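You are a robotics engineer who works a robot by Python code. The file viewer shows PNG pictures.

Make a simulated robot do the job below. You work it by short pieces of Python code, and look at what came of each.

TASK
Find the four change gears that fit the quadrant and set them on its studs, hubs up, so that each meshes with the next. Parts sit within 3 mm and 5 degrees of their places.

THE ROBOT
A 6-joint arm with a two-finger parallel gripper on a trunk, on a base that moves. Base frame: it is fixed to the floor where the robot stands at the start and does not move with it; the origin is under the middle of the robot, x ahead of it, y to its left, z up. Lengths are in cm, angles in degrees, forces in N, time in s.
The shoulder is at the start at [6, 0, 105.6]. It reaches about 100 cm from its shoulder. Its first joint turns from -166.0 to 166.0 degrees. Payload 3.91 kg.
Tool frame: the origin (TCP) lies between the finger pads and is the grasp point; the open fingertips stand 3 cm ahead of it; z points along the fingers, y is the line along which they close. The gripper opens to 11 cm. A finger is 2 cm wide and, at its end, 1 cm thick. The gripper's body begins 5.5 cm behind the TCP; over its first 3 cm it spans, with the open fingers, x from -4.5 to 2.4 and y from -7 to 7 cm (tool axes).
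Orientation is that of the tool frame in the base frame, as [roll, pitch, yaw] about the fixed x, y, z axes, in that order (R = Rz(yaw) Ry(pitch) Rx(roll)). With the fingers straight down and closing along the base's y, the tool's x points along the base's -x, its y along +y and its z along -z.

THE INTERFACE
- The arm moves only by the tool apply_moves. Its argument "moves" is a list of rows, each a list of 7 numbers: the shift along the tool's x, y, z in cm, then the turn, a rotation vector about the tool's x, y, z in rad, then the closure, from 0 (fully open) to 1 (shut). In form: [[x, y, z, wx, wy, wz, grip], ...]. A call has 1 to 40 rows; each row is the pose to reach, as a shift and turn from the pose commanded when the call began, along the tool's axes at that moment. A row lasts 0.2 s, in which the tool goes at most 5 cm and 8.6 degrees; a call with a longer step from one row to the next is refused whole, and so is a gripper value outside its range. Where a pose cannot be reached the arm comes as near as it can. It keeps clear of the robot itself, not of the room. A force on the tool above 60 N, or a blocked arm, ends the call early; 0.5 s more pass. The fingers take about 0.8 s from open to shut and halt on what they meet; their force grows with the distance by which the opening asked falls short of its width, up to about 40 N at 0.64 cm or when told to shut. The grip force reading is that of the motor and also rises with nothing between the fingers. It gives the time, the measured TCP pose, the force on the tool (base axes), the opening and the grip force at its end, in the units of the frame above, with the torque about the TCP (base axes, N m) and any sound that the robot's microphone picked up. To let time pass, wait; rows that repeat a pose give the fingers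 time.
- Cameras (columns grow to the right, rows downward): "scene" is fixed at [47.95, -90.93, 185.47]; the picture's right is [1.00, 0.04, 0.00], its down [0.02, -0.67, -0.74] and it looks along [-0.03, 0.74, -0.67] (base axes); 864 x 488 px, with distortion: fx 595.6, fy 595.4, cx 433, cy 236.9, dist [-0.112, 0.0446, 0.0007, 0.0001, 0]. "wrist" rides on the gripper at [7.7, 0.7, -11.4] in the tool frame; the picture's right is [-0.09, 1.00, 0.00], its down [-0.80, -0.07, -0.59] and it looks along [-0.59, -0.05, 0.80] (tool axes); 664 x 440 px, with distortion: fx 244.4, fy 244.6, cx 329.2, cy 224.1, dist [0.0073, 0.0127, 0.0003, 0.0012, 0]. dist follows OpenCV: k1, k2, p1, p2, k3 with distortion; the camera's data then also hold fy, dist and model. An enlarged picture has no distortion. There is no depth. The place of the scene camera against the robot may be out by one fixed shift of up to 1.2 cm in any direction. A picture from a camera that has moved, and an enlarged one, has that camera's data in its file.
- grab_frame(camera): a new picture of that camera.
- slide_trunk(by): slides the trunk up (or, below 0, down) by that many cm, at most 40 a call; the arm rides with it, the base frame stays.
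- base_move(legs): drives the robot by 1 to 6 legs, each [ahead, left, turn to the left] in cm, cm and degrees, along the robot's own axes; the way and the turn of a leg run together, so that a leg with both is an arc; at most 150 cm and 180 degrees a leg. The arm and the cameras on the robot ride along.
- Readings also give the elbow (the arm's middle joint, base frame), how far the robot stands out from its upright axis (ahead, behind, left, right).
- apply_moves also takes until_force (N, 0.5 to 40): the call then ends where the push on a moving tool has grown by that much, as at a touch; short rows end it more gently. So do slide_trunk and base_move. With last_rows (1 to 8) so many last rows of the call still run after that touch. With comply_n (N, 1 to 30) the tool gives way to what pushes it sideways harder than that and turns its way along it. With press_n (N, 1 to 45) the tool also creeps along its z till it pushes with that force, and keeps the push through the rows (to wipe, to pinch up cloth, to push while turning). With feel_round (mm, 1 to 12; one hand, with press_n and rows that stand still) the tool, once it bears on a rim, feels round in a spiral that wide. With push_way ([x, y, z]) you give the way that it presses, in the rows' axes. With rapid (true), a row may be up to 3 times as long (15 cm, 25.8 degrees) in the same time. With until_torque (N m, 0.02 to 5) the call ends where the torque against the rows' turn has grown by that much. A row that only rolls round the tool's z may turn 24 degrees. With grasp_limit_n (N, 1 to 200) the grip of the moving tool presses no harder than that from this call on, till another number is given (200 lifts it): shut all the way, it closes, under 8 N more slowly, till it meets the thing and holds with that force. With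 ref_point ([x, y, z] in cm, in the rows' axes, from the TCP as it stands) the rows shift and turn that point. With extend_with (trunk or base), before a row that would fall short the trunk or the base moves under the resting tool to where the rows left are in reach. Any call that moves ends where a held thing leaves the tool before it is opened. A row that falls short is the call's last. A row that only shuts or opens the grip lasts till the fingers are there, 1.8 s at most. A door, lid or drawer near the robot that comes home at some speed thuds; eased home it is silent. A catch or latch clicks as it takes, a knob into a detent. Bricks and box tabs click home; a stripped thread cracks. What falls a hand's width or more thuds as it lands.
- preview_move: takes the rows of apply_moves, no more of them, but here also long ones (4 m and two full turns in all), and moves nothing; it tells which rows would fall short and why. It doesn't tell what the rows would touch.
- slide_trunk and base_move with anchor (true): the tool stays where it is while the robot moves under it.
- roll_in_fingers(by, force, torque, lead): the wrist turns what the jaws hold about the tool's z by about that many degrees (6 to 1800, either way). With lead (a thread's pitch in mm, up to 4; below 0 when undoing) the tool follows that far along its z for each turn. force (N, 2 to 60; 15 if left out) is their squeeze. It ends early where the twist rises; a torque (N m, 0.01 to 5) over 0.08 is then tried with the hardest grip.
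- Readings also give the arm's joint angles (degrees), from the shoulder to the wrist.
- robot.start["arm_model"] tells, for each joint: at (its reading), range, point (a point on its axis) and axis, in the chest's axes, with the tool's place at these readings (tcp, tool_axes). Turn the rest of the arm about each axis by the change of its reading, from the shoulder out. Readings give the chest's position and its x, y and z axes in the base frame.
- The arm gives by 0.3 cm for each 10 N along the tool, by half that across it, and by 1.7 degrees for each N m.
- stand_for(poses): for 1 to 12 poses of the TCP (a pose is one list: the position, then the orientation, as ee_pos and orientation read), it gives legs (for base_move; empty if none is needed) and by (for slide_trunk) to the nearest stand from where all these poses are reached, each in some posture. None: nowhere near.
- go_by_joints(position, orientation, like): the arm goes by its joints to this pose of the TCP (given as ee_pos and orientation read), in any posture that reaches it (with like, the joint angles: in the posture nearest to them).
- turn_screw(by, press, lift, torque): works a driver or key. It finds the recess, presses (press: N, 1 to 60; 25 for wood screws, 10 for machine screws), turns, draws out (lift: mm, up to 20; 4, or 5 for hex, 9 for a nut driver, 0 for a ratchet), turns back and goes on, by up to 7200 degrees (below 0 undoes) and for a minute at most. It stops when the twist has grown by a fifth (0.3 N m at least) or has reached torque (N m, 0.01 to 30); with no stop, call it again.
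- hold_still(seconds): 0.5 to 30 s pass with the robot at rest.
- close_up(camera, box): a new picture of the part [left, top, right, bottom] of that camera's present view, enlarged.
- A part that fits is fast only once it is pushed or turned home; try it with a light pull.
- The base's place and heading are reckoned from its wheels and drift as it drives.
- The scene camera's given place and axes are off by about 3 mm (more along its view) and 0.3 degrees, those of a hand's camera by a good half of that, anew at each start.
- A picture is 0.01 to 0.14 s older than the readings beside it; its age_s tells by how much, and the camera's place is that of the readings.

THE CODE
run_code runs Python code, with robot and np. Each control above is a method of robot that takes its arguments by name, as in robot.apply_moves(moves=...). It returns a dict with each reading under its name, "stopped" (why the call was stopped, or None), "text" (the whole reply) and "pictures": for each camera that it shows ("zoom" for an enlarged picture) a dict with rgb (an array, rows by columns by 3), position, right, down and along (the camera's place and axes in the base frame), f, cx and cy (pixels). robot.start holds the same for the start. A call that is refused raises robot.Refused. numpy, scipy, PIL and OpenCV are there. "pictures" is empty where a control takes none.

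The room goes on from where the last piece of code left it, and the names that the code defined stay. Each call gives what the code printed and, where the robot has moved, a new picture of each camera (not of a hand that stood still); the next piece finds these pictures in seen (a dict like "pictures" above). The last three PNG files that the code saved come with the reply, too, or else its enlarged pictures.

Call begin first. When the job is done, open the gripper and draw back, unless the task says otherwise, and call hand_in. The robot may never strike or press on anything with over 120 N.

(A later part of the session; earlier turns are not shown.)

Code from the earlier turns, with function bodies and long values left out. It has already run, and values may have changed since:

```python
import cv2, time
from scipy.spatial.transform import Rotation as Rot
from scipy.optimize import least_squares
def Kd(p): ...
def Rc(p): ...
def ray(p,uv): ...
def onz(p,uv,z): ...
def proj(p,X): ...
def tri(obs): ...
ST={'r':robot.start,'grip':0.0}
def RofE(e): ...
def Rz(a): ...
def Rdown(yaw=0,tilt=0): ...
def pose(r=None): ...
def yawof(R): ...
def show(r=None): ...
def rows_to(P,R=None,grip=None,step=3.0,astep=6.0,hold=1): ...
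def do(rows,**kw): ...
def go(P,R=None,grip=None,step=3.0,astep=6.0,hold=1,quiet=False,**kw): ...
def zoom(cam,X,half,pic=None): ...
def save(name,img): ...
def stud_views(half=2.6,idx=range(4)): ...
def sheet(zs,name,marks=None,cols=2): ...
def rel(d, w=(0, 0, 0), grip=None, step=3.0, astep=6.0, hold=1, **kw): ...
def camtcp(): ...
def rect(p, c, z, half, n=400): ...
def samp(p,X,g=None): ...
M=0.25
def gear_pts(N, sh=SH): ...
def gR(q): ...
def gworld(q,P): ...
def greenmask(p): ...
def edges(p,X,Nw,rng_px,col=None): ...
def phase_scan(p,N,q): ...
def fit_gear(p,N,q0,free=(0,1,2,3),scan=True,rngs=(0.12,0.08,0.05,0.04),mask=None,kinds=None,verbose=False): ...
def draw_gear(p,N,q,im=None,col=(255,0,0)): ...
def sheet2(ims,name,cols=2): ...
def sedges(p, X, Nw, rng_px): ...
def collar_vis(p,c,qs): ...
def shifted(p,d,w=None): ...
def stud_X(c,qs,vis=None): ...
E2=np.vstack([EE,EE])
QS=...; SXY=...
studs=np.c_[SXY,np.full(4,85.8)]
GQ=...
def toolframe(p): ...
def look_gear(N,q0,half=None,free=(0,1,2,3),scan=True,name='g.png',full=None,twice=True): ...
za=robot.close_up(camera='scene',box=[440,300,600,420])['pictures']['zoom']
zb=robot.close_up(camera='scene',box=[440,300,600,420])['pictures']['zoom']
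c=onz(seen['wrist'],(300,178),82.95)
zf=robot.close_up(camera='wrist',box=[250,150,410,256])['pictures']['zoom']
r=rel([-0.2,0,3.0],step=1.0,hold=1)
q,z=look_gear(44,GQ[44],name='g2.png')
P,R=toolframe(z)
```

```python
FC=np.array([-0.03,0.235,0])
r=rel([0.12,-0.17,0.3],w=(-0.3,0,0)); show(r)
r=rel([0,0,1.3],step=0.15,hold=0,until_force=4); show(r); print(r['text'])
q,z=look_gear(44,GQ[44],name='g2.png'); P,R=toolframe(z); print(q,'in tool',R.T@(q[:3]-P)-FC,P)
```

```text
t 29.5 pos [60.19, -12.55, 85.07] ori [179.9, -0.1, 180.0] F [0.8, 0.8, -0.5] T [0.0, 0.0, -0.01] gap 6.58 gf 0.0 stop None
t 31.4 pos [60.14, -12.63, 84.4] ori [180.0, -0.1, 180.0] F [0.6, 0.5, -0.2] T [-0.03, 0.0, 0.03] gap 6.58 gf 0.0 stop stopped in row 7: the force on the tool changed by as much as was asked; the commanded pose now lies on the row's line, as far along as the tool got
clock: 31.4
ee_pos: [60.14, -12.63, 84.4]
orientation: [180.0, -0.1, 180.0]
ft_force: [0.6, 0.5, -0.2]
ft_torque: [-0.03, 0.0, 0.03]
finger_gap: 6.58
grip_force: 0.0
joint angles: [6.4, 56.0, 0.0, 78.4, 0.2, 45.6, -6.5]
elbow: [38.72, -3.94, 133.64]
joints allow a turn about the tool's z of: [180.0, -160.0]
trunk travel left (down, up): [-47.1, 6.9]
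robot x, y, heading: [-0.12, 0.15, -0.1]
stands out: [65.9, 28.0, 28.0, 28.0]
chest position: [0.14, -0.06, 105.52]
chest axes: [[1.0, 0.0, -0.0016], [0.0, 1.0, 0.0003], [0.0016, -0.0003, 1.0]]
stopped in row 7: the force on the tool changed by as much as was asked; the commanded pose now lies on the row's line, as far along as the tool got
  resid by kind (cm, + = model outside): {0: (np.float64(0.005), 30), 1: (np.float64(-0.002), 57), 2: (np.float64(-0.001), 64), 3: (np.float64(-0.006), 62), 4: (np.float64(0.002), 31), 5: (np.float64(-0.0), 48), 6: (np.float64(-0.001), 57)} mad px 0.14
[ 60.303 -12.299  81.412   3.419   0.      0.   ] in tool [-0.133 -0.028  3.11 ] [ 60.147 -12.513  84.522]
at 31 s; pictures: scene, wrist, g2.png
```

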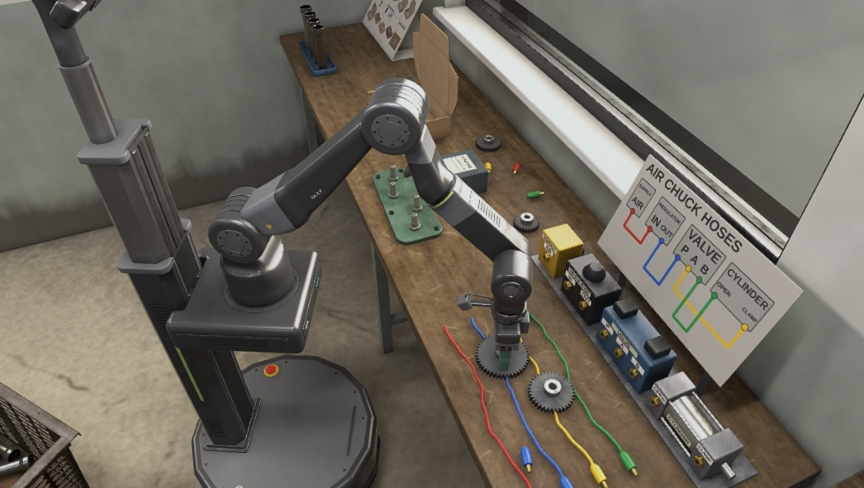

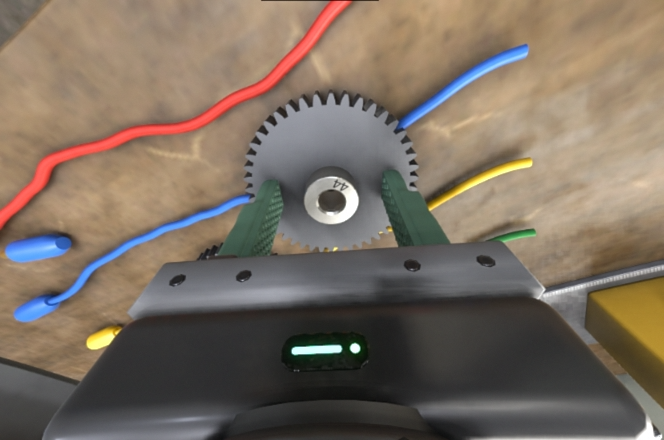

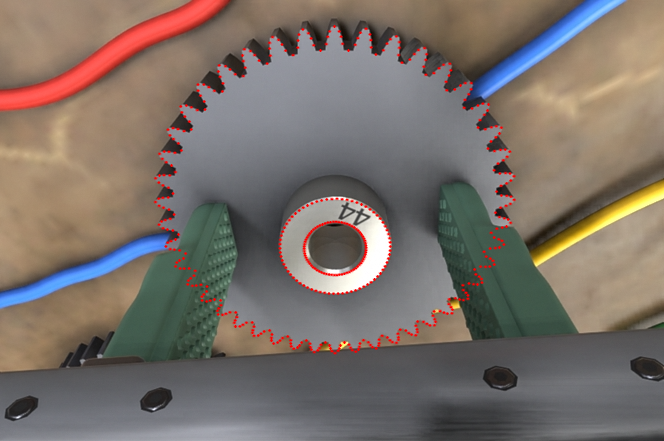

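```python
r=rel([-0.08,0,-0.05],grip=0.6,hold=2); show(r)
r=do([[0,0,0,0,0,0,1.0]]*3); show(r)
def gear_in_tool(q,z):
    P,R=toolframe(z); return R.T@(q[:3]-P), R.T@gR(q)
def gear_from_tool(gt,P,R):
    c=P+R@gt[0]; Rg=R@gt[1]
    ax=Rg[:,2]; w=np.cross([0,0,1.],ax); Rt=Rot.from_rotvec(w).as_matrix(); Rr=Rt.T@Rg
    return np.r_[c,np.degrees(np.arctan2(Rr[1,0],Rr[0,0])),np.degrees(w[:2])]
def look_held(N,gt,name='h.png',scan=False,full=None):
    p=full or camtcp(); P,R=toolframe(p)
    q,z=look_gear(N,gear_from_tool(gt,P,R),free=range(6),scan=scan,name=name,full=p)
    gt=gear_in_tool(q,z)
    print('held',N,'q',q,'in tool',gt[0]-FC,'axis in tool',np.degrees(gt[1][:2,2]))
    return q,z,gt
gt=gear_in_tool(q,z)
q,z,gt=look_held(44,gt,scan=True)
r=rel([0,0,-3],step=0.6,hold=3); show(r); print(r.get('mean force'))
q,z,gt=look_held(44,gt,name='h2.png')
```

```text
t 32.6 pos [60.34, -12.5, 84.46] ori [179.9, -0.2, 180.0] F [0.6, 0.2, 0.2] T [0.02, 0.01, 0.02] gap 4.42 gf 0.1 stop None
t 33.8 pos [60.48, -12.44, 84.43] ori [179.9, -0.2, 180.0] F [-0.4, -1.5, 3.6] T [0.05, -0.05, -0.02] gap 3.36 gf 40.0 stop None
  resid by kind (cm, + = model outside): {0: (np.float64(0.005), 26), 1: (np.float64(-0.001), 65), 2: (np.float64(-0.002), 66), 3: (np.float64(-0.007), 55), 4: (np.float64(0.001), 32), 5: (np.float64(-0.0), 46), 6: (np.float64(-0.001), 56)} mad px 0.12
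held 44 q [ 60.368 -12.247  81.238   3.462  -0.101  -0.001] in tool [ 0.04  -0.031  3.163] axis in tool [0.207 0.254]
t 35.5 pos [60.36, -12.45, 87.46] ori [179.8, -0.3, 180.0] F [0.7, 0.2, -9.3] T [0.05, -0.03, -0.01] gap 3.36 gf 40.1 stop None
[-0.32, 0.29, -10.19]
  resid by kind (cm, + = model outside): {0: (np.float64(0.004), 31), 1: (np.float64(-0.001), 64), 2: (np.float64(-0.002), 67), 3: (np.float64(-0.007), 56), 4: (np.float64(0.001), 31), 5: (np.float64(0.0), 40), 6: (np.float64(-0.002), 55)} mad px 0.1
held 44 q [ 60.333 -12.116  84.309   3.391  -0.112  -0.079] in tool [ 0.039 -0.031  3.164] axis in tool [0.191 0.297]
at 36 s; pictures: scene, wrist, h.png, h2.png
```

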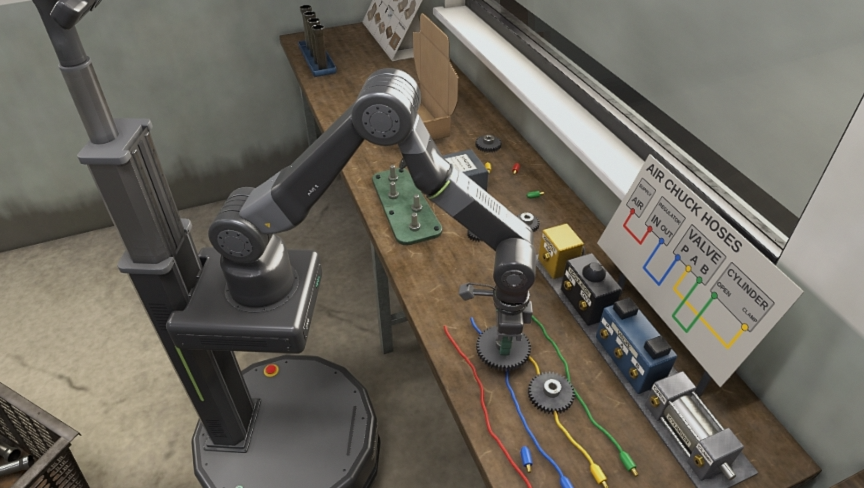

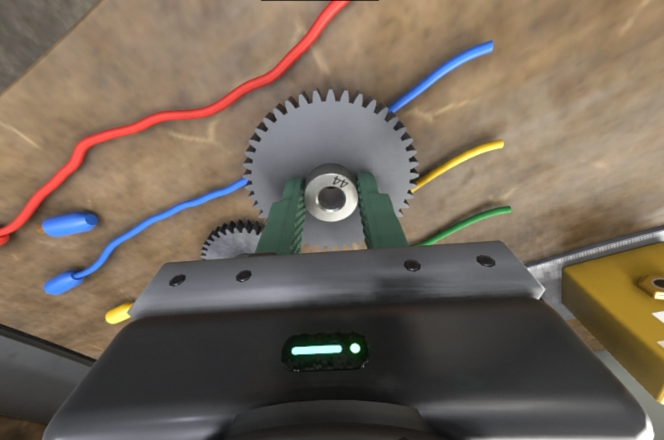

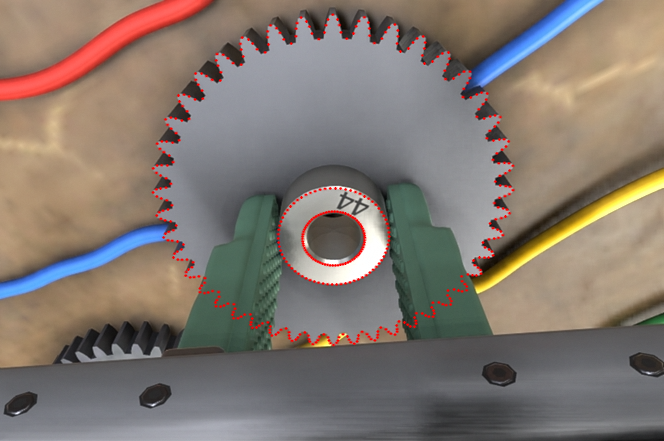

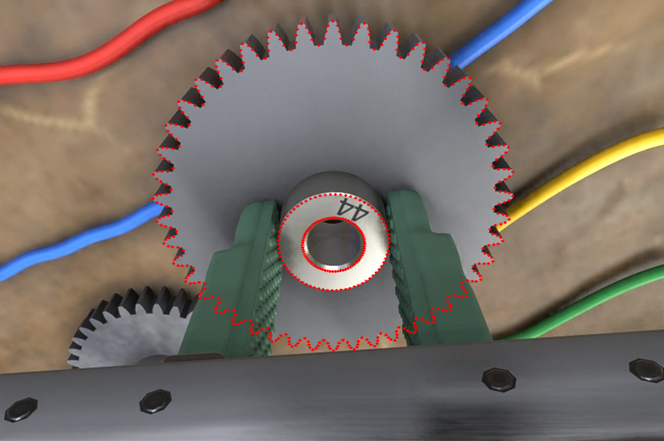

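```python
r=go([60.3,-12.4,96],Rdown(0),step=2,quiet=True)
r=go([44,24,96],Rdown(0),step=2,quiet=True)
def tcp_for(gt,c,R=None):
    R=Rdown(0) if R is None else R
    return np.array(c)-R@gt[0]
T=tcp_for(gt,np.r_[SXY[1],89.0]); print(T)
r=go([T[0],T[1],96],Rdown(0),step=2,quiet=True)
r=go(T,Rdown(0),step=1,hold=3)
q,z,gt=look_held(44,gt)
def localize(idx,mask_fn=None,name='loc.png',full=None,half=2.8,usecollar=True,p0=None):
    # camera correction (shift, small turn) from free studs
    p=full or camtcp(); zs={}
    for i in idx:
        u=proj(p,studs[i]-[0,0,1.5])
        if 15<u[0]<650 and 10<u[1]<245: zs[i]=zoom('wrist',studs[i]-[0,0,1.6],half,p)
    d=np.zeros(3) if p0 is None else np.array(p0,float);w=np.zeros(3)
    for z_ in zs.values(): sedges(z_,stud_X(SXY[0],QS),E2,2)
    def vis(i,z_):
        X=stud_X(SXY[i],QS); ok=np.ones(96,bool); ok[48:]=collar_vis(z_,SXY[i],QS)
        if not usecollar: ok[48:]=False
        if mask_fn is not None: ok&=~mask_fn(z_,X)
        return ok
    V={i:vis(i,z_) for i,z_ in zs.items()}
    best=[]
    gs={i:cv2.GaussianBlur(z_['_m'],(0,0),2.0) for i,z_ in zs.items()}
    for dx in np.arange(-.4,.41,.05):
        for dy in np.arange(-.4,.41,.05):
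            sc=0
            for i,z_ in zs.items():
                X=stud_X(SXY[i],QS)[V[i]]-d-[dx,dy,0]
                if len(X)==0: continue
                v=samp(z_,np.stack([X-0.05*E2[V[i]],X+0.05*E2[V[i]]]),gs[i]); sc+=np.clip(v[0]-v[1],-60,60).sum()
            best.append((sc,dx,dy))
    b=max(best); d=d+[b[1],b[2],0]
    for rg in (0.1,0.06,0.04,0.04):
        obs=[]
        for i,z_ in zs.items():
            pp=shifted(z_,d,w); sc=pp['f']/((studs[i]-pp['position'])@pp['along'])
            e,n,ok=sedges(pp,stud_X(SXY[i],QS),E2,rg*sc); ok&=V[i]
            if ok.sum(): obs.append((i,z_,e,n,ok,sc))
        def res(x):
            out=[((proj(shifted(z_,x[:3],x[3:]),stud_X(SXY[i],QS)[ok])-e[ok])*n[ok]).sum(1)/sc/0.015 for i,z_,e,n,ok,sc in obs]
            return np.concatenate(out+[x[:3]/0.15,(x[3:]-[-.06,-.08,0])/0.08])
        s=least_squares(res,np.r_[d,w],loss='soft_l1'); d,w=s.x[:3],s.x[3:]
    print('loc d',d,'w',w,'n',{o[0]:int(o[4].sum()) for o in obs},'mad',np.median(np.abs(s.fun))*0.015)
    ims=[]
    for i,z_,e,n,ok,sc in obs:
        im=z_['rgb'].copy()
        for u in proj(shifted(z_,d,w),stud_X(SXY[i],QS))[ok]: cv2.circle(im,(int(u[0]*8),int(u[1]*8)),10,(255,0,0),-1,cv2.LINE_AA,3)
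        ims.append(im)
    if name: sheet2(ims,name,2)
    return shifted(p,d,w)
def held_mask(N,gt):
    def f(p,X):
        P,R=toolframe(p); o=R.T@(p['position']-P); Y=(X-P)@R; hid=np.zeros(len(X),bool)
        for dz in (0,0.75,1.5):
            zz=gt[0][2]+dz; t=(zz-o[2])/(Y[:,2]-o[2]); Q=o+(Y-o)*t[:,None]
            hid|=(np.linalg.norm(Q[:,:2]-gt[0][:2],axis=1)<M*(N/2+1)+0.15)&(t<1)
        for zz in np.arange(-5.5,3.1,0.5):
            t=(zz-o[2])/(Y[:,2]-o[2]); Q=o+(Y-o)*t[:,None]
            hid|=(np.abs(Q[:,0])<1.3)&(np.abs(Q[:,1]-.23)>1.5)&(np.abs(Q[:,1]-.23)<(3.0 if zz>1 else 3.7))
        return hid
    return f
pl=localize([0,2,3],held_mask(44,gt))
P,R=toolframe(pl); qg=gear_from_tool(gt,P,R); print(qg,'err',qg[:2]-SXY[1])
```

```text
[32.436 40.982 92.164]
t 46.3 pos [32.4, 41.05, 92.16] ori [180.0, 0.0, 179.8] F [0.1, -0.1, -11.0] T [-0.03, -0.01, 0.01] gap 3.36 gf 40.3 stop None
  resid by kind (cm, + = model outside): {0: (np.float64(0.003), 29), 1: (np.float64(-0.001), 64), 2: (np.float64(-0.001), 62), 3: (np.float64(-0.011), 56), 4: (np.float64(-0.001), 32), 5: (np.float64(0.001), 51), 6: (np.float64(0.0), 57)} mad px 0.11
held 44 q [32.486 41.406 88.999  3.253 -0.237 -0.316] in tool [ 0.033 -0.031  3.167] axis in tool [0.196 0.23 ]
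loc d [-0.011 -0.06  -0.181] w [-0.02  -0.028  0.04 ] n {0: 43, 3: 45} mad 0.00749124115962587
[32.483 41.346 88.823  3.293 -0.256 -0.345] err [0.055 0.161]
at 46 s; pictures: scene, wrist, h.png, loc.png
```

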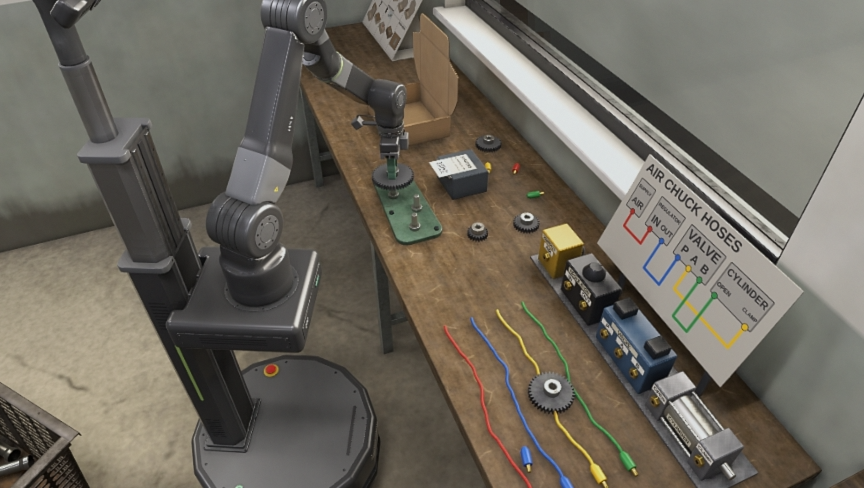

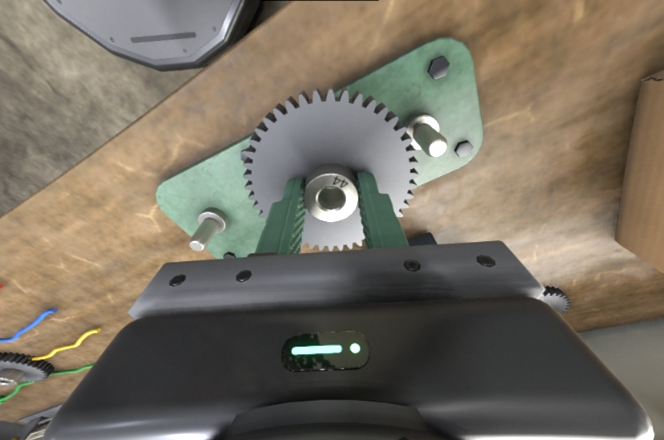

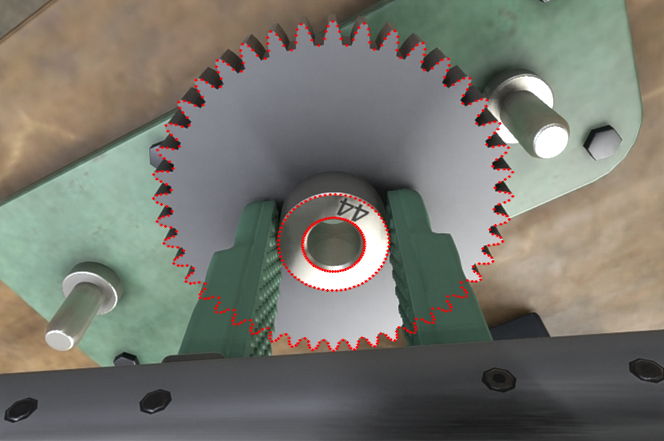

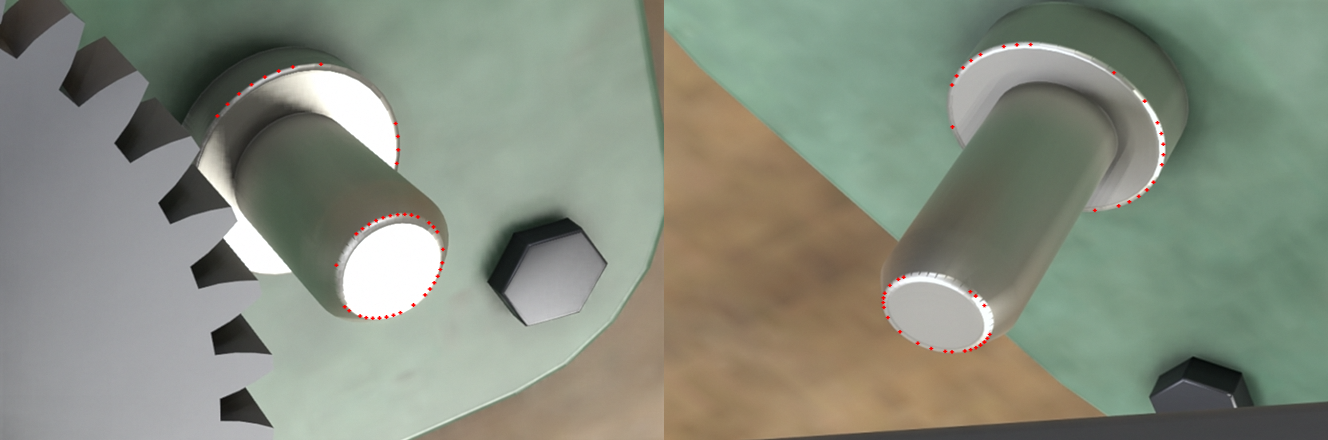

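```python
def relw(dw,ww=(0,0,0),**kw):
    P,R=pose(); return rel(R.T@np.array(dw,float),R.T@np.array(ww,float),**kw)
r=relw([-0.05,-0.16,-1.1],step=0.3,hold=3); show(r)
pl=localize([0,3],held_mask(44,gt))
P,R=toolframe(pl); qg=gear_from_tool(gt,P,R); print(qg,'err',qg[:2]-SXY[1])
```

```text
t 47.8 pos [32.37, 40.76, 91.06] ori [-179.9, 0.0, 179.8] F [0.1, 0.5, -10.1] T [0.03, 0.01, 0.02] gap 3.36 gf 40.0 stop None
loc d [-0.145 -0.063 -0.132] w [ 0.091 -0.068 -0.014] n {0: 43, 3: 50} mad 0.0076747664986248
[32.446 41.063 87.789  3.344 -0.244 -0.331] err [ 0.018 -0.123]
at 48 s; pictures: scene, wrist, loc.png
```

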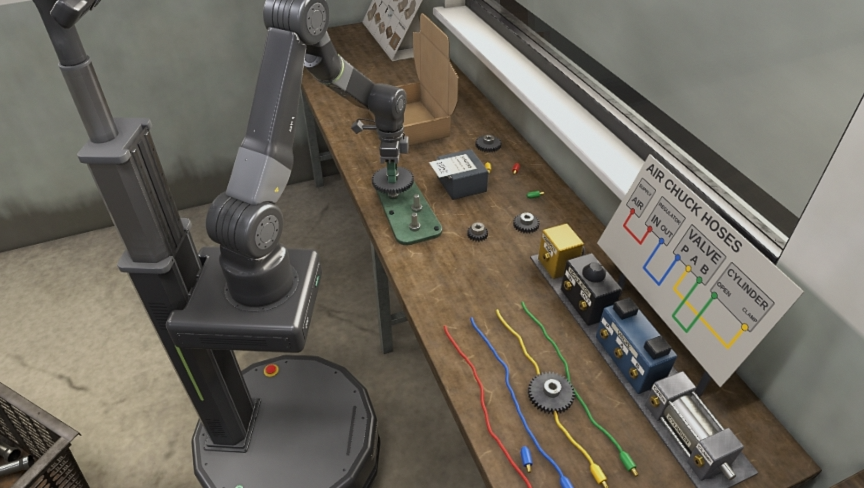

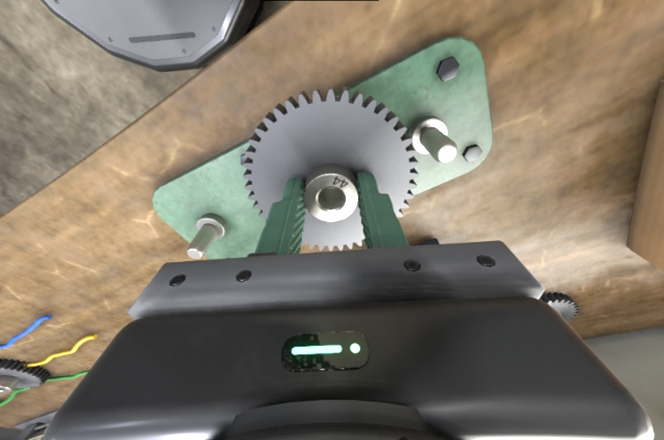

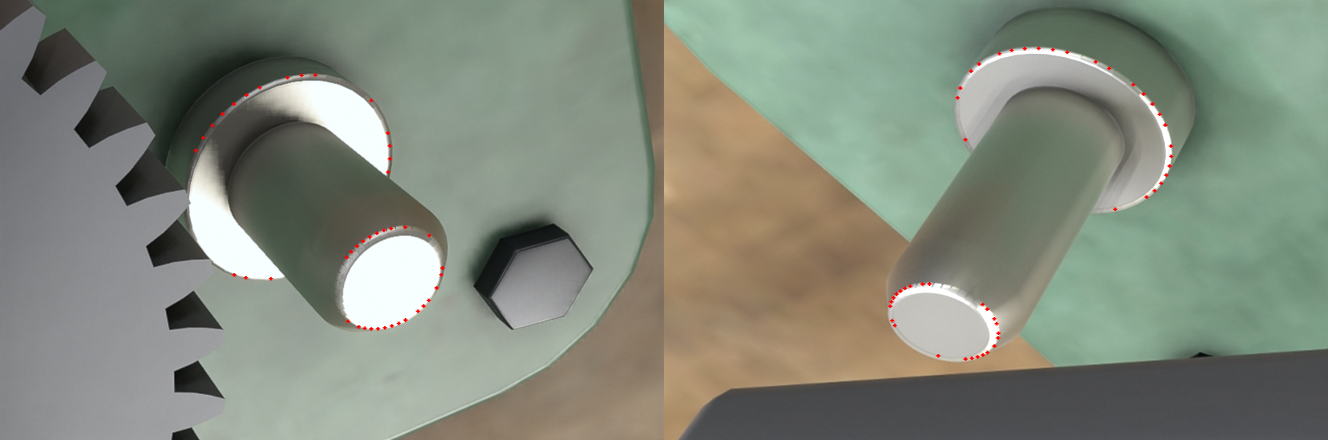

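```python
r=relw([-0.01,0.07,-0.2],step=0.3,hold=1); show(r)
r=relw([0,0,-1.6],step=0.15,hold=3,until_force=8); show(r); print(r.get('mean force'))
pl=localize([0,3],held_mask(44,gt))
q,z,gt=look_held(44,gt)
P,R=toolframe(pl); qg=gear_from_tool(gt,P,R); print(qg,'err',qg[:2]-SXY[1])
```

```text
t 48.3 pos [32.49, 40.84, 90.75] ori [180.0, 0.0, 179.8] F [-0.3, 0.3, -10.4] T [-0.02, 0.01, -0.02] gap 3.36 gf 40.0 stop None
t 50.9 pos [32.45, 40.89, 89.38] ori [-179.9, -0.4, 179.8] F [-2.3, 1.1, -10.3] T [0.04, 0.07, 0.0] gap 3.36 gf 40.0 stop stopped in row 11: the force on the tool changed by as much as was asked; the commanded pose now lies on the row's line, as far along as the tool got
None
loc d [-0. -0.  0.] w [0. 0. 0.] n {0: 38} mad 0.010840014689262541
  resid by kind (cm, + = model outside): {0: (np.float64(0.003), 28), 1: (np.float64(-0.001), 57), 2: (np.float64(-0.002), 59), 3: (np.float64(-0.01), 58), 4: (np.float64(-0.002), 31), 5: (np.float64(0.001), 48), 6: (np.float64(0.003), 52)} mad px 0.12
held 44 q [32.356 41.109 86.397  3.318 -0.345  0.661] in tool [ 0.039 -0.03   3.169] axis in tool [-0.095  0.217]
[32.356 41.109 86.397  3.318 -0.345  0.661] err [-0.072 -0.076]
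at 51 s; pictures: scene, wrist, loc.png, h.png
```

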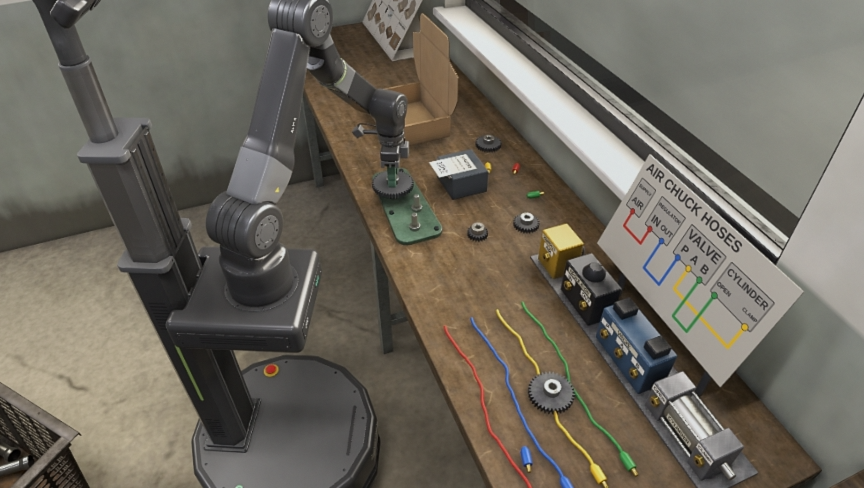

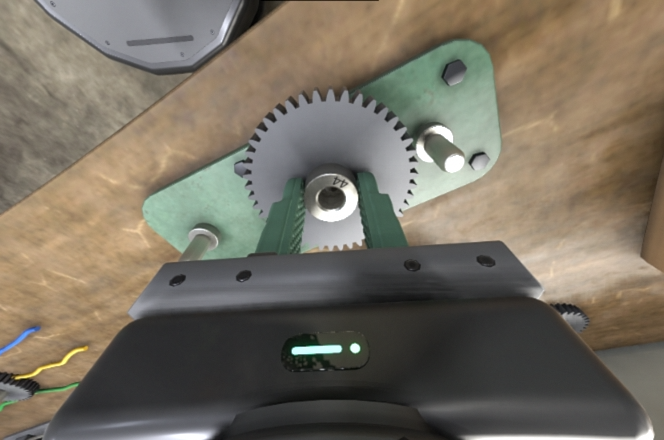

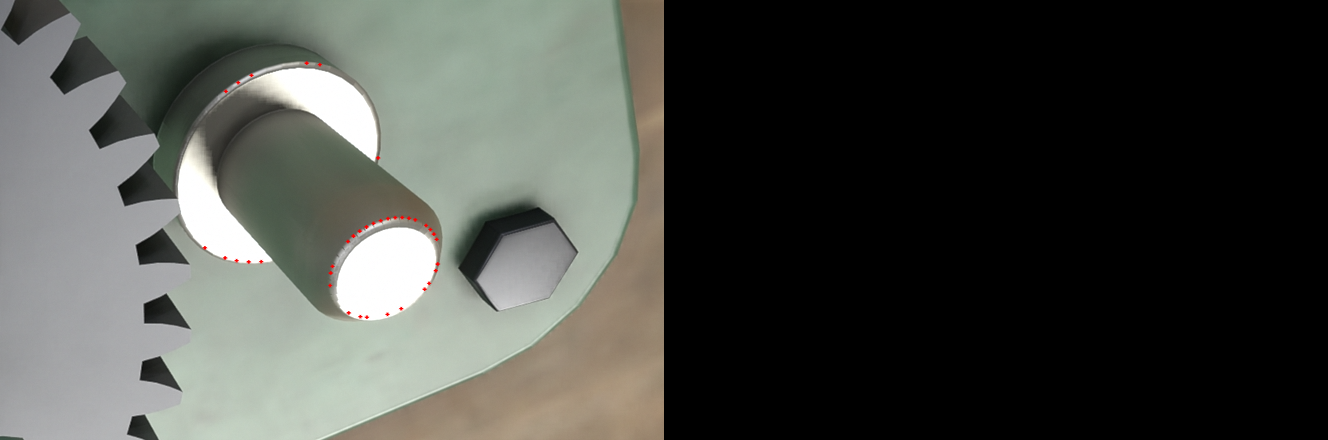

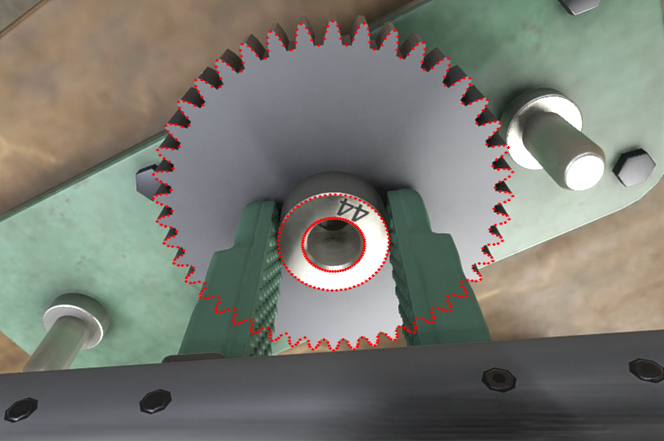

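```python
r=relw([-0.07,0.03,0],step=0.3,hold=4); show(r); print(r.get('mean force'))
r=relw([0,0,-3.2],step=0.15,hold=0,until_force=12,comply_n=3); show(r); print(r['text'])
q,z,gt=look_held(44,gt)
```

```text
t 52.0 pos [32.38, 40.99, 89.56] ori [-179.9, -0.4, 179.8] F [-2.3, 0.3, -11.4] T [0.02, 0.03, 0.01] gap 3.36 gf 39.8 stop None
[-2.36, 0.59, -10.88]
t 57.2 pos [32.47, 41.01, 86.79] ori [-179.9, -0.3, 179.9] F [-3.0, -0.1, -8.7] T [0.0, 0.02, 0.01] gap 3.36 gf 39.6 stop stopped in row 22: the force on the tool changed by as much as was asked; the commanded pose now lies on the row's line, as far along as the tool got
clock: 57.2
ee_pos: [32.47, 41.01, 86.79]
orientation: [-179.9, -0.3, 179.9]
ft_force: [-3.0, -0.1, -8.7]
ft_torque: [0.0, 0.02, 0.01]
finger_gap: 3.36
grip_force: 39.6
joint angles: [-64.7, 47.9, 0.0, 91.5, 0.4, 40.7, 64.5]
elbow: [18.37, 25.65, 138.09]
joints allow a turn about the tool's z of: [100.0, -230.0]
trunk travel left (down, up): [-47.1, 6.9]
robot x, y, heading: [-0.12, 0.15, -0.1]
stands out: [37.3, 28.0, 49.6, 28.0]
chest position: [-0.06, 0.2, 105.67]
chest axes: [[1.0, 0.0, -0.0005], [0.0, 1.0, -0.0022], [0.0005, 0.0022, 1.0]]
stopped in row 22: the force on the tool changed by as much as was asked; the commanded pose now lies on the row's line, as far along as the tool got
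  resid by kind (cm, + = model outside): {0: (np.float64(0.003), 23), 1: (np.float64(-0.001), 65), 2: (np.float64(-0.003), 62), 3: (np.float64(-0.007), 53), 4: (np.float64(-0.001), 31), 5: (np.float64(0.003), 54), 6: (np.float64(0.001), 63)} mad px 0.12
held 44 q [32.313 41.187 83.871  3.302 -0.468  0.59 ] in tool [ 0.042 -0.031  3.167] axis in tool [-0.179  0.282]
at 57 s; pictures: scene, wrist, h.png
```

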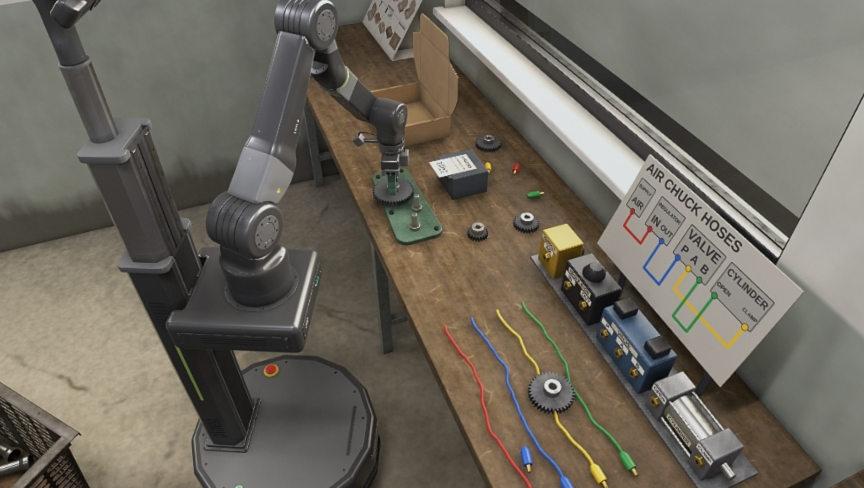

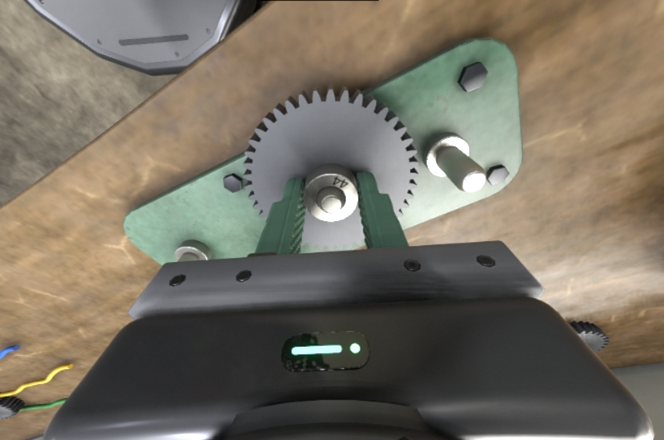

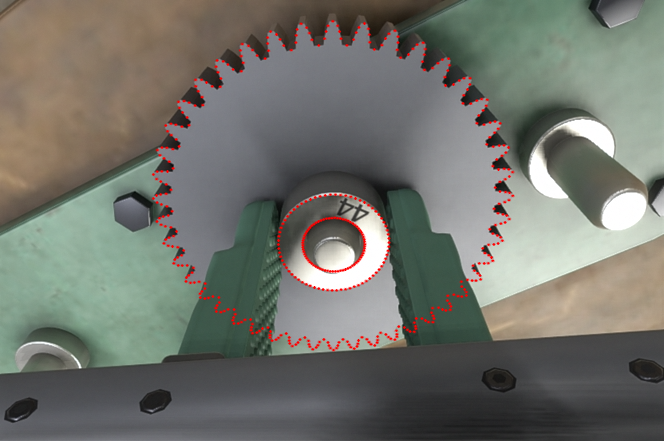

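```python
r=relw([-0.08,0,-0.35],step=0.1,hold=4); show(r); print(r.get('mean force'))
```

```text
t 58.9 pos [32.44, 41.0, 86.78] ori [179.9, 0.1, 179.9] F [1.9, -0.4, -1.1] T [0.08, -0.19, -0.03] gap 3.36 gf 39.9 stop None
[1.02, 0.11, -1.74]
at 59 s; pictures: scene, wrist
```

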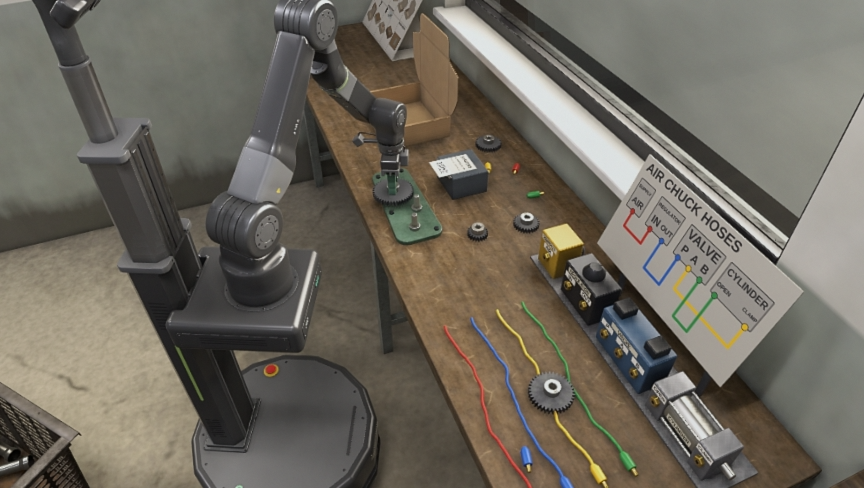

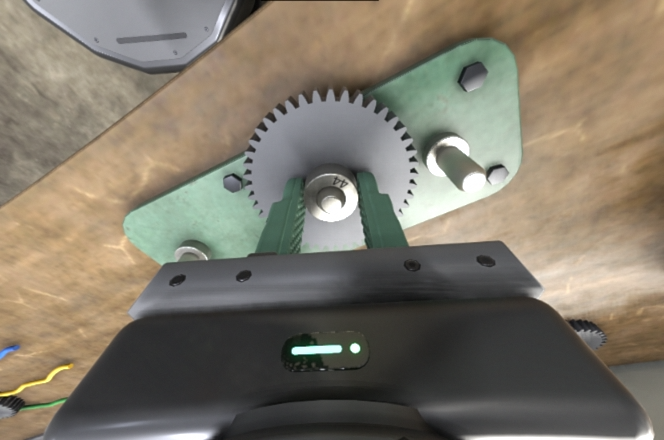

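```python
r=do([[0,0,0,0,0,0,0.5]]*3); show(r)
r=relw([0,0,4],step=1.0,hold=0); show(r)
r=go([35,39,96],Rdown(0),grip=0.0,step=2,hold=3)
import inspect
def localize(idx,mask_fn=None,name='loc.png',full=None,half=2.8,tops=(),verbose=True):
    # camera correction from studs; studs in tops carry a gear: only their top is used
    p=full or camtcp(); zs={}
    for i in list(idx)+list(tops):
        c=studs[i]-[0,0,0 if i in tops else 1.6]; u=proj(p,c)
        if 15<u[0]<650 and 10<u[1]<245: zs[i]=zoom('wrist',c,half,p)
    d=np.zeros(3);w=np.array([-.06,-.08,0])
    for z_ in zs.values(): sedges(z_,stud_X(SXY[0],QS),E2,2)
    def vis(i,z_):
        X=stud_X(SXY[i],QS); ok=np.ones(96,bool); ok[48:]=collar_vis(z_,SXY[i],QS)
        if i in tops: ok[48:]=False
        if mask_fn is not None: ok&=~mask_fn(z_,X)
        return ok
    V={i:vis(i,z_) for i,z_ in zs.items()}
    best=[]
    gs={i:cv2.GaussianBlur(z_['_m'],(0,0),2.0) for i,z_ in zs.items()}
    for dx in np.arange(-.4,.41,.05):
        for dy in np.arange(-.4,.41,.05):
            sc=0
            for i,z_ in zs.items():
                X=stud_X(SXY[i],QS)[V[i]]-d-[dx,dy,0]
                if len(X)==0: continue
                v=samp(z_,np.stack([X-0.05*E2[V[i]],X+0.05*E2[V[i]]]),gs[i]); sc+=np.clip(v[0]-v[1],-60,60).sum()
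            best.append((sc,dx,dy))
    b=max(best); d=d+[b[1],b[2],0]
    for rg in (0.1,0.06,0.04,0.04):
        obs=[]
        for i,z_ in zs.items():
            pp=shifted(z_,d,w); sc=pp['f']/((studs[i]-pp['position'])@pp['along'])
            e,n,ok=sedges(pp,stud_X(SXY[i],QS),E2,rg*sc); ok&=V[i]
            if ok.sum(): obs.append((i,z_,e,n,ok,sc))
        def res(x):
            x=x-1
            out=[((proj(shifted(z_,x[:3],x[3:]),stud_X(SXY[i],QS)[ok])-e[ok])*n[ok]).sum(1)/sc/0.015 for i,z_,e,n,ok,sc in obs]
            return np.concatenate(out+[x[:3]/0.15,(x[3:]-[-.06,-.08,0])/0.08])
        s=least_squares(res,np.r_[d,w]+1,loss='soft_l1'); d,w=s.x[:3]-1,s.x[3:]-1
    if verbose: print('loc d',d,'w',w,'n',{o[0]:int(o[4].sum()) for o in obs},'mad',np.median(np.abs(s.fun))*0.015)
    ims=[]
    for i,z_,e,n,ok,sc in obs:
        im=z_['rgb'].copy()
        for u in proj(shifted(z_,d,w),stud_X(SXY[i],QS))[ok]: cv2.circle(im,(int(u[0]*8),int(u[1]*8)),10,(255,0,0),-1,cv2.LINE_AA,3)
        ims.append(im)
    if name: sheet2(ims,name,2)
    pl=shifted(p,d,w); pl['d']=d; pl['w']=w
    return pl
def corr(q,p,pl):
    # a gear pose seen with the camera as given -> with the camera as localized
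    return gear_from_tool(gear_in_tool(q,p),*toolframe(pl))
p=camtcp(); pl=localize([0,2,3],full=p)
q,z=look_gear(44,np.r_[SXY[1],83.6,3.3,0,0],full=p,free=range(6)); q44=corr(q,z,pl); print(q44,q44[:2]-SXY[1])
```

```text
t 60.5 pos [32.31, 40.95, 86.97] ori [-179.9, -0.1, 179.9] F [-0.2, -0.1, -0.2] T [-0.01, -0.03, -0.02] gap 5.5 gf 0.1 stop None
t 61.9 pos [32.32, 40.85, 90.44] ori [-179.9, -0.1, 179.9] F [-0.9, 1.0, 0.0] T [0.0, 0.01, -0.02] gap 5.5 gf 0.0 stop None
t 63.3 pos [35.13, 39.03, 95.88] ori [180.0, -0.2, 179.8] F [-0.5, 0.7, -0.1] T [0.03, 0.01, 0.01] gap 11.02 gf 0.0 stop None
loc d [ 0.017 -0.018 -0.102] w [-0.154 -0.129 -0.052] n {0: 64, 2: 73, 3: 36} mad 0.005166858366388397
  resid by kind (cm, + = model outside): {0: (np.float64(0.003), 28), 1: (np.float64(-0.001), 69), 2: (np.float64(-0.0), 76), 3: (np.float64(-0.004), 73), 4: (np.float64(0.002), 38), 5: (np.float64(-0.009), 46), 6: (np.float64(-0.004), 54)} mad px 0.12
[32.392 41.136 83.682  3.319 -0.319 -0.023] [-0.036 -0.05 ]
at 63 s; pictures: scene, wrist, loc.png, g.png
```

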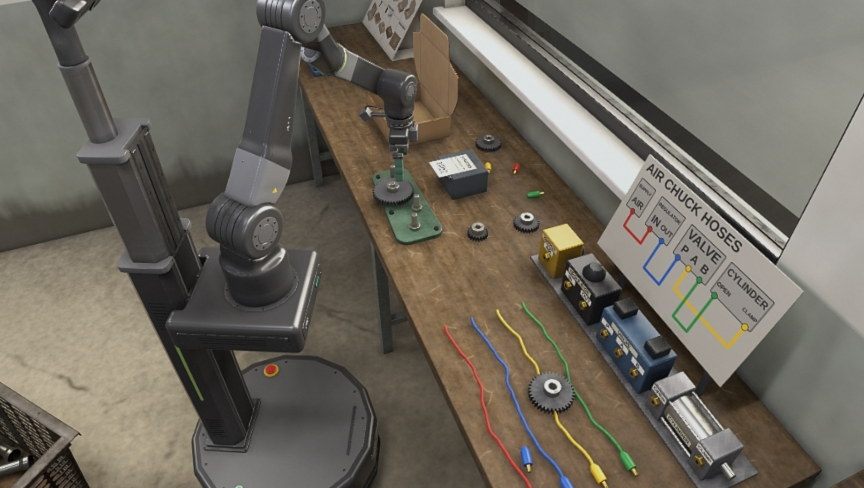

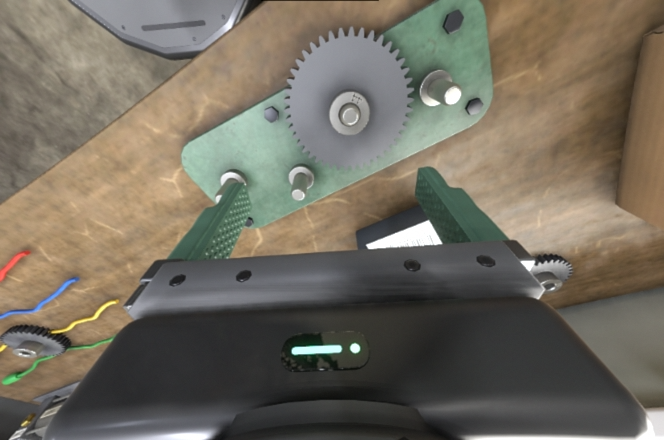

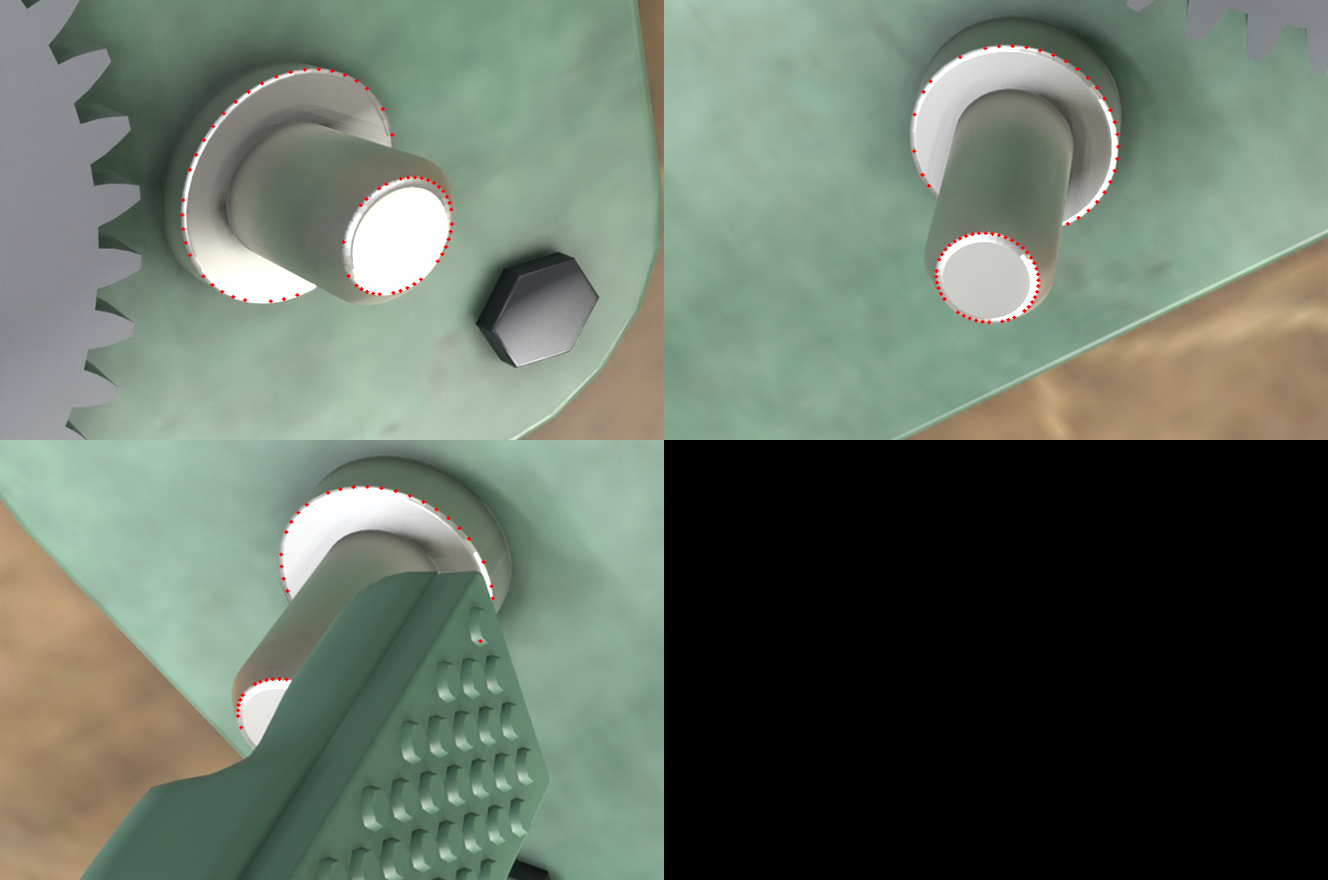

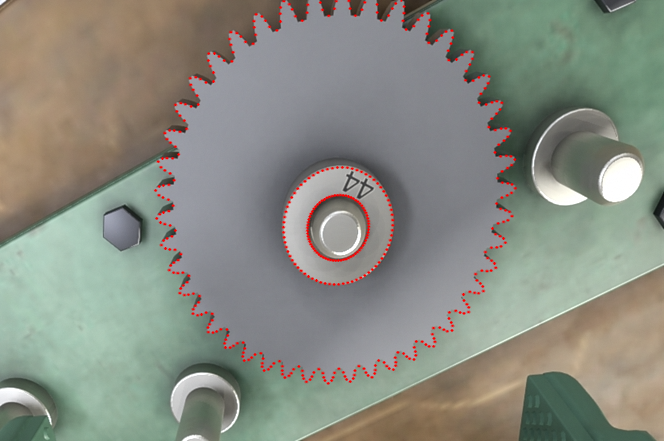

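```python
def approach(N,yaw=0):
    q=GQ[N]
    go([q[0],q[1],96],Rdown(yaw),grip=0.4,step=3,quiet=True)
    go([q[0],q[1]-0.2,88.5],Rdown(yaw),grip=0.4,step=2,hold=2)
    q,z=look_gear(N,GQ[N],name='g2.png'); P,R=toolframe(z); e=R.T@(q[:3]-P)-FC; print(q,'in tool',e,P)
    return q,z,e
q,z,e=approach(20)
```

```text
t 66.7 pos [55.89, 26.73, 88.41] ori [179.9, 0.1, 179.9] F [-0.3, -1.1, -0.4] T [0.01, -0.01, -0.01] gap 6.56 gf 0.1 stop None
  resid by kind (cm, + = model outside): {0: (np.float64(0.0), 16), 1: (np.float64(0.0), 37), 2: (np.float64(0.002), 35), 3: (np.float64(0.015), 20), 4: (np.float64(0.003), 15), 5: (np.float64(0.004), 49), 6: (np.float64(-0.008), 58)} mad px 0.26
[55.828 27.337 81.335  7.802  0.     0.   ] in tool [0.198 0.249 7.177] [55.994 26.838 88.511]
at 67 s; pictures: scene, wrist, g2.png
```

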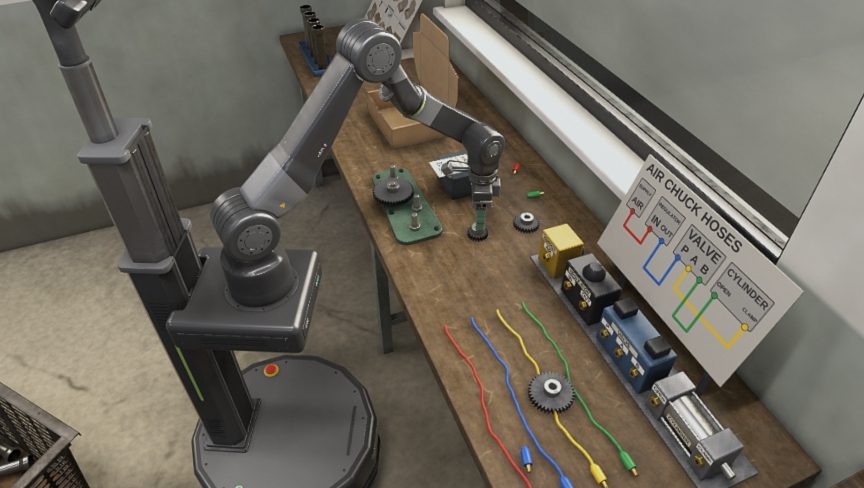

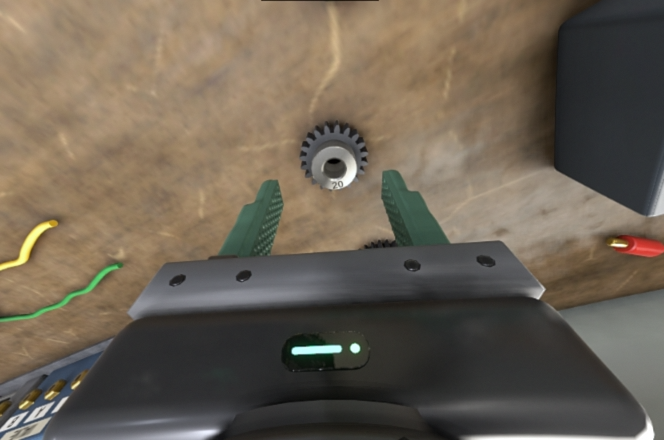

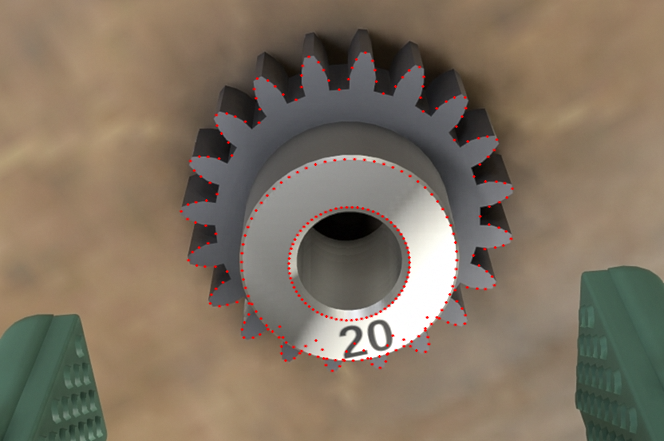

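```python
def descend(N,q,e):
    GQ[N]=q
    r=rel([e[0],e[1],e[2]-3.8],step=1.0,hold=2); show(r)
    q,z=look_gear(N,GQ[N],name=None); P,R=toolframe(z); e=R.T@(q[:3]-P)-FC; print(q,'in tool',e)
    r=rel([e[0]*0.7,e[1]*0.7,e[2]-3.2],step=0.3,hold=3,grip=0.55); show(r)
    q,z=look_gear(N,GQ[N],name='g2.png'); P,R=toolframe(z); e=R.T@(q[:3]-P)-FC; print(q,'in tool',e)
    return q,z,e
q,z,e=descend(20,q,e)
```

```text
t 68.1 pos [55.8, 27.18, 84.99] ori [179.9, 0.1, 179.9] F [-0.5, -0.1, 0.1] T [-0.01, 0.01, 0.01] gap 6.56 gf 0.1 stop None
  resid by kind (cm, + = model outside): {0: (np.float64(-0.0), 19), 1: (np.float64(-0.001), 32), 2: (np.float64(0.001), 31), 3: (np.float64(0.014), 22), 4: (np.float64(0.001), 11), 5: (np.float64(0.004), 52), 6: (np.float64(-0.006), 51)} mad px 0.27
[55.755 27.28  81.355  7.82   0.     0.   ] in tool [-0.003 -0.14   3.711]
t 69.2 pos [55.76, 26.95, 84.38] ori [-180.0, 0.0, -179.8] F [-0.5, 1.9, 2.6] T [-0.06, -0.01, -0.03] gap 4.95 gf 0.0 stop None
  resid by kind (cm, + = model outside): {0: (np.float64(-0.001), 12), 1: (np.float64(-0.002), 24), 2: (np.float64(0.001), 29), 3: (np.float64(0.015), 23), 4: (np.float64(0.0), 12), 5: (np.float64(0.004), 54), 6: (np.float64(-0.007), 51)} mad px 0.3
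[55.844 27.241 81.315  7.841  0.     0.   ] in tool [-0.015 -0.035  3.121]
at 69 s; pictures: scene, wrist, g2.png
```

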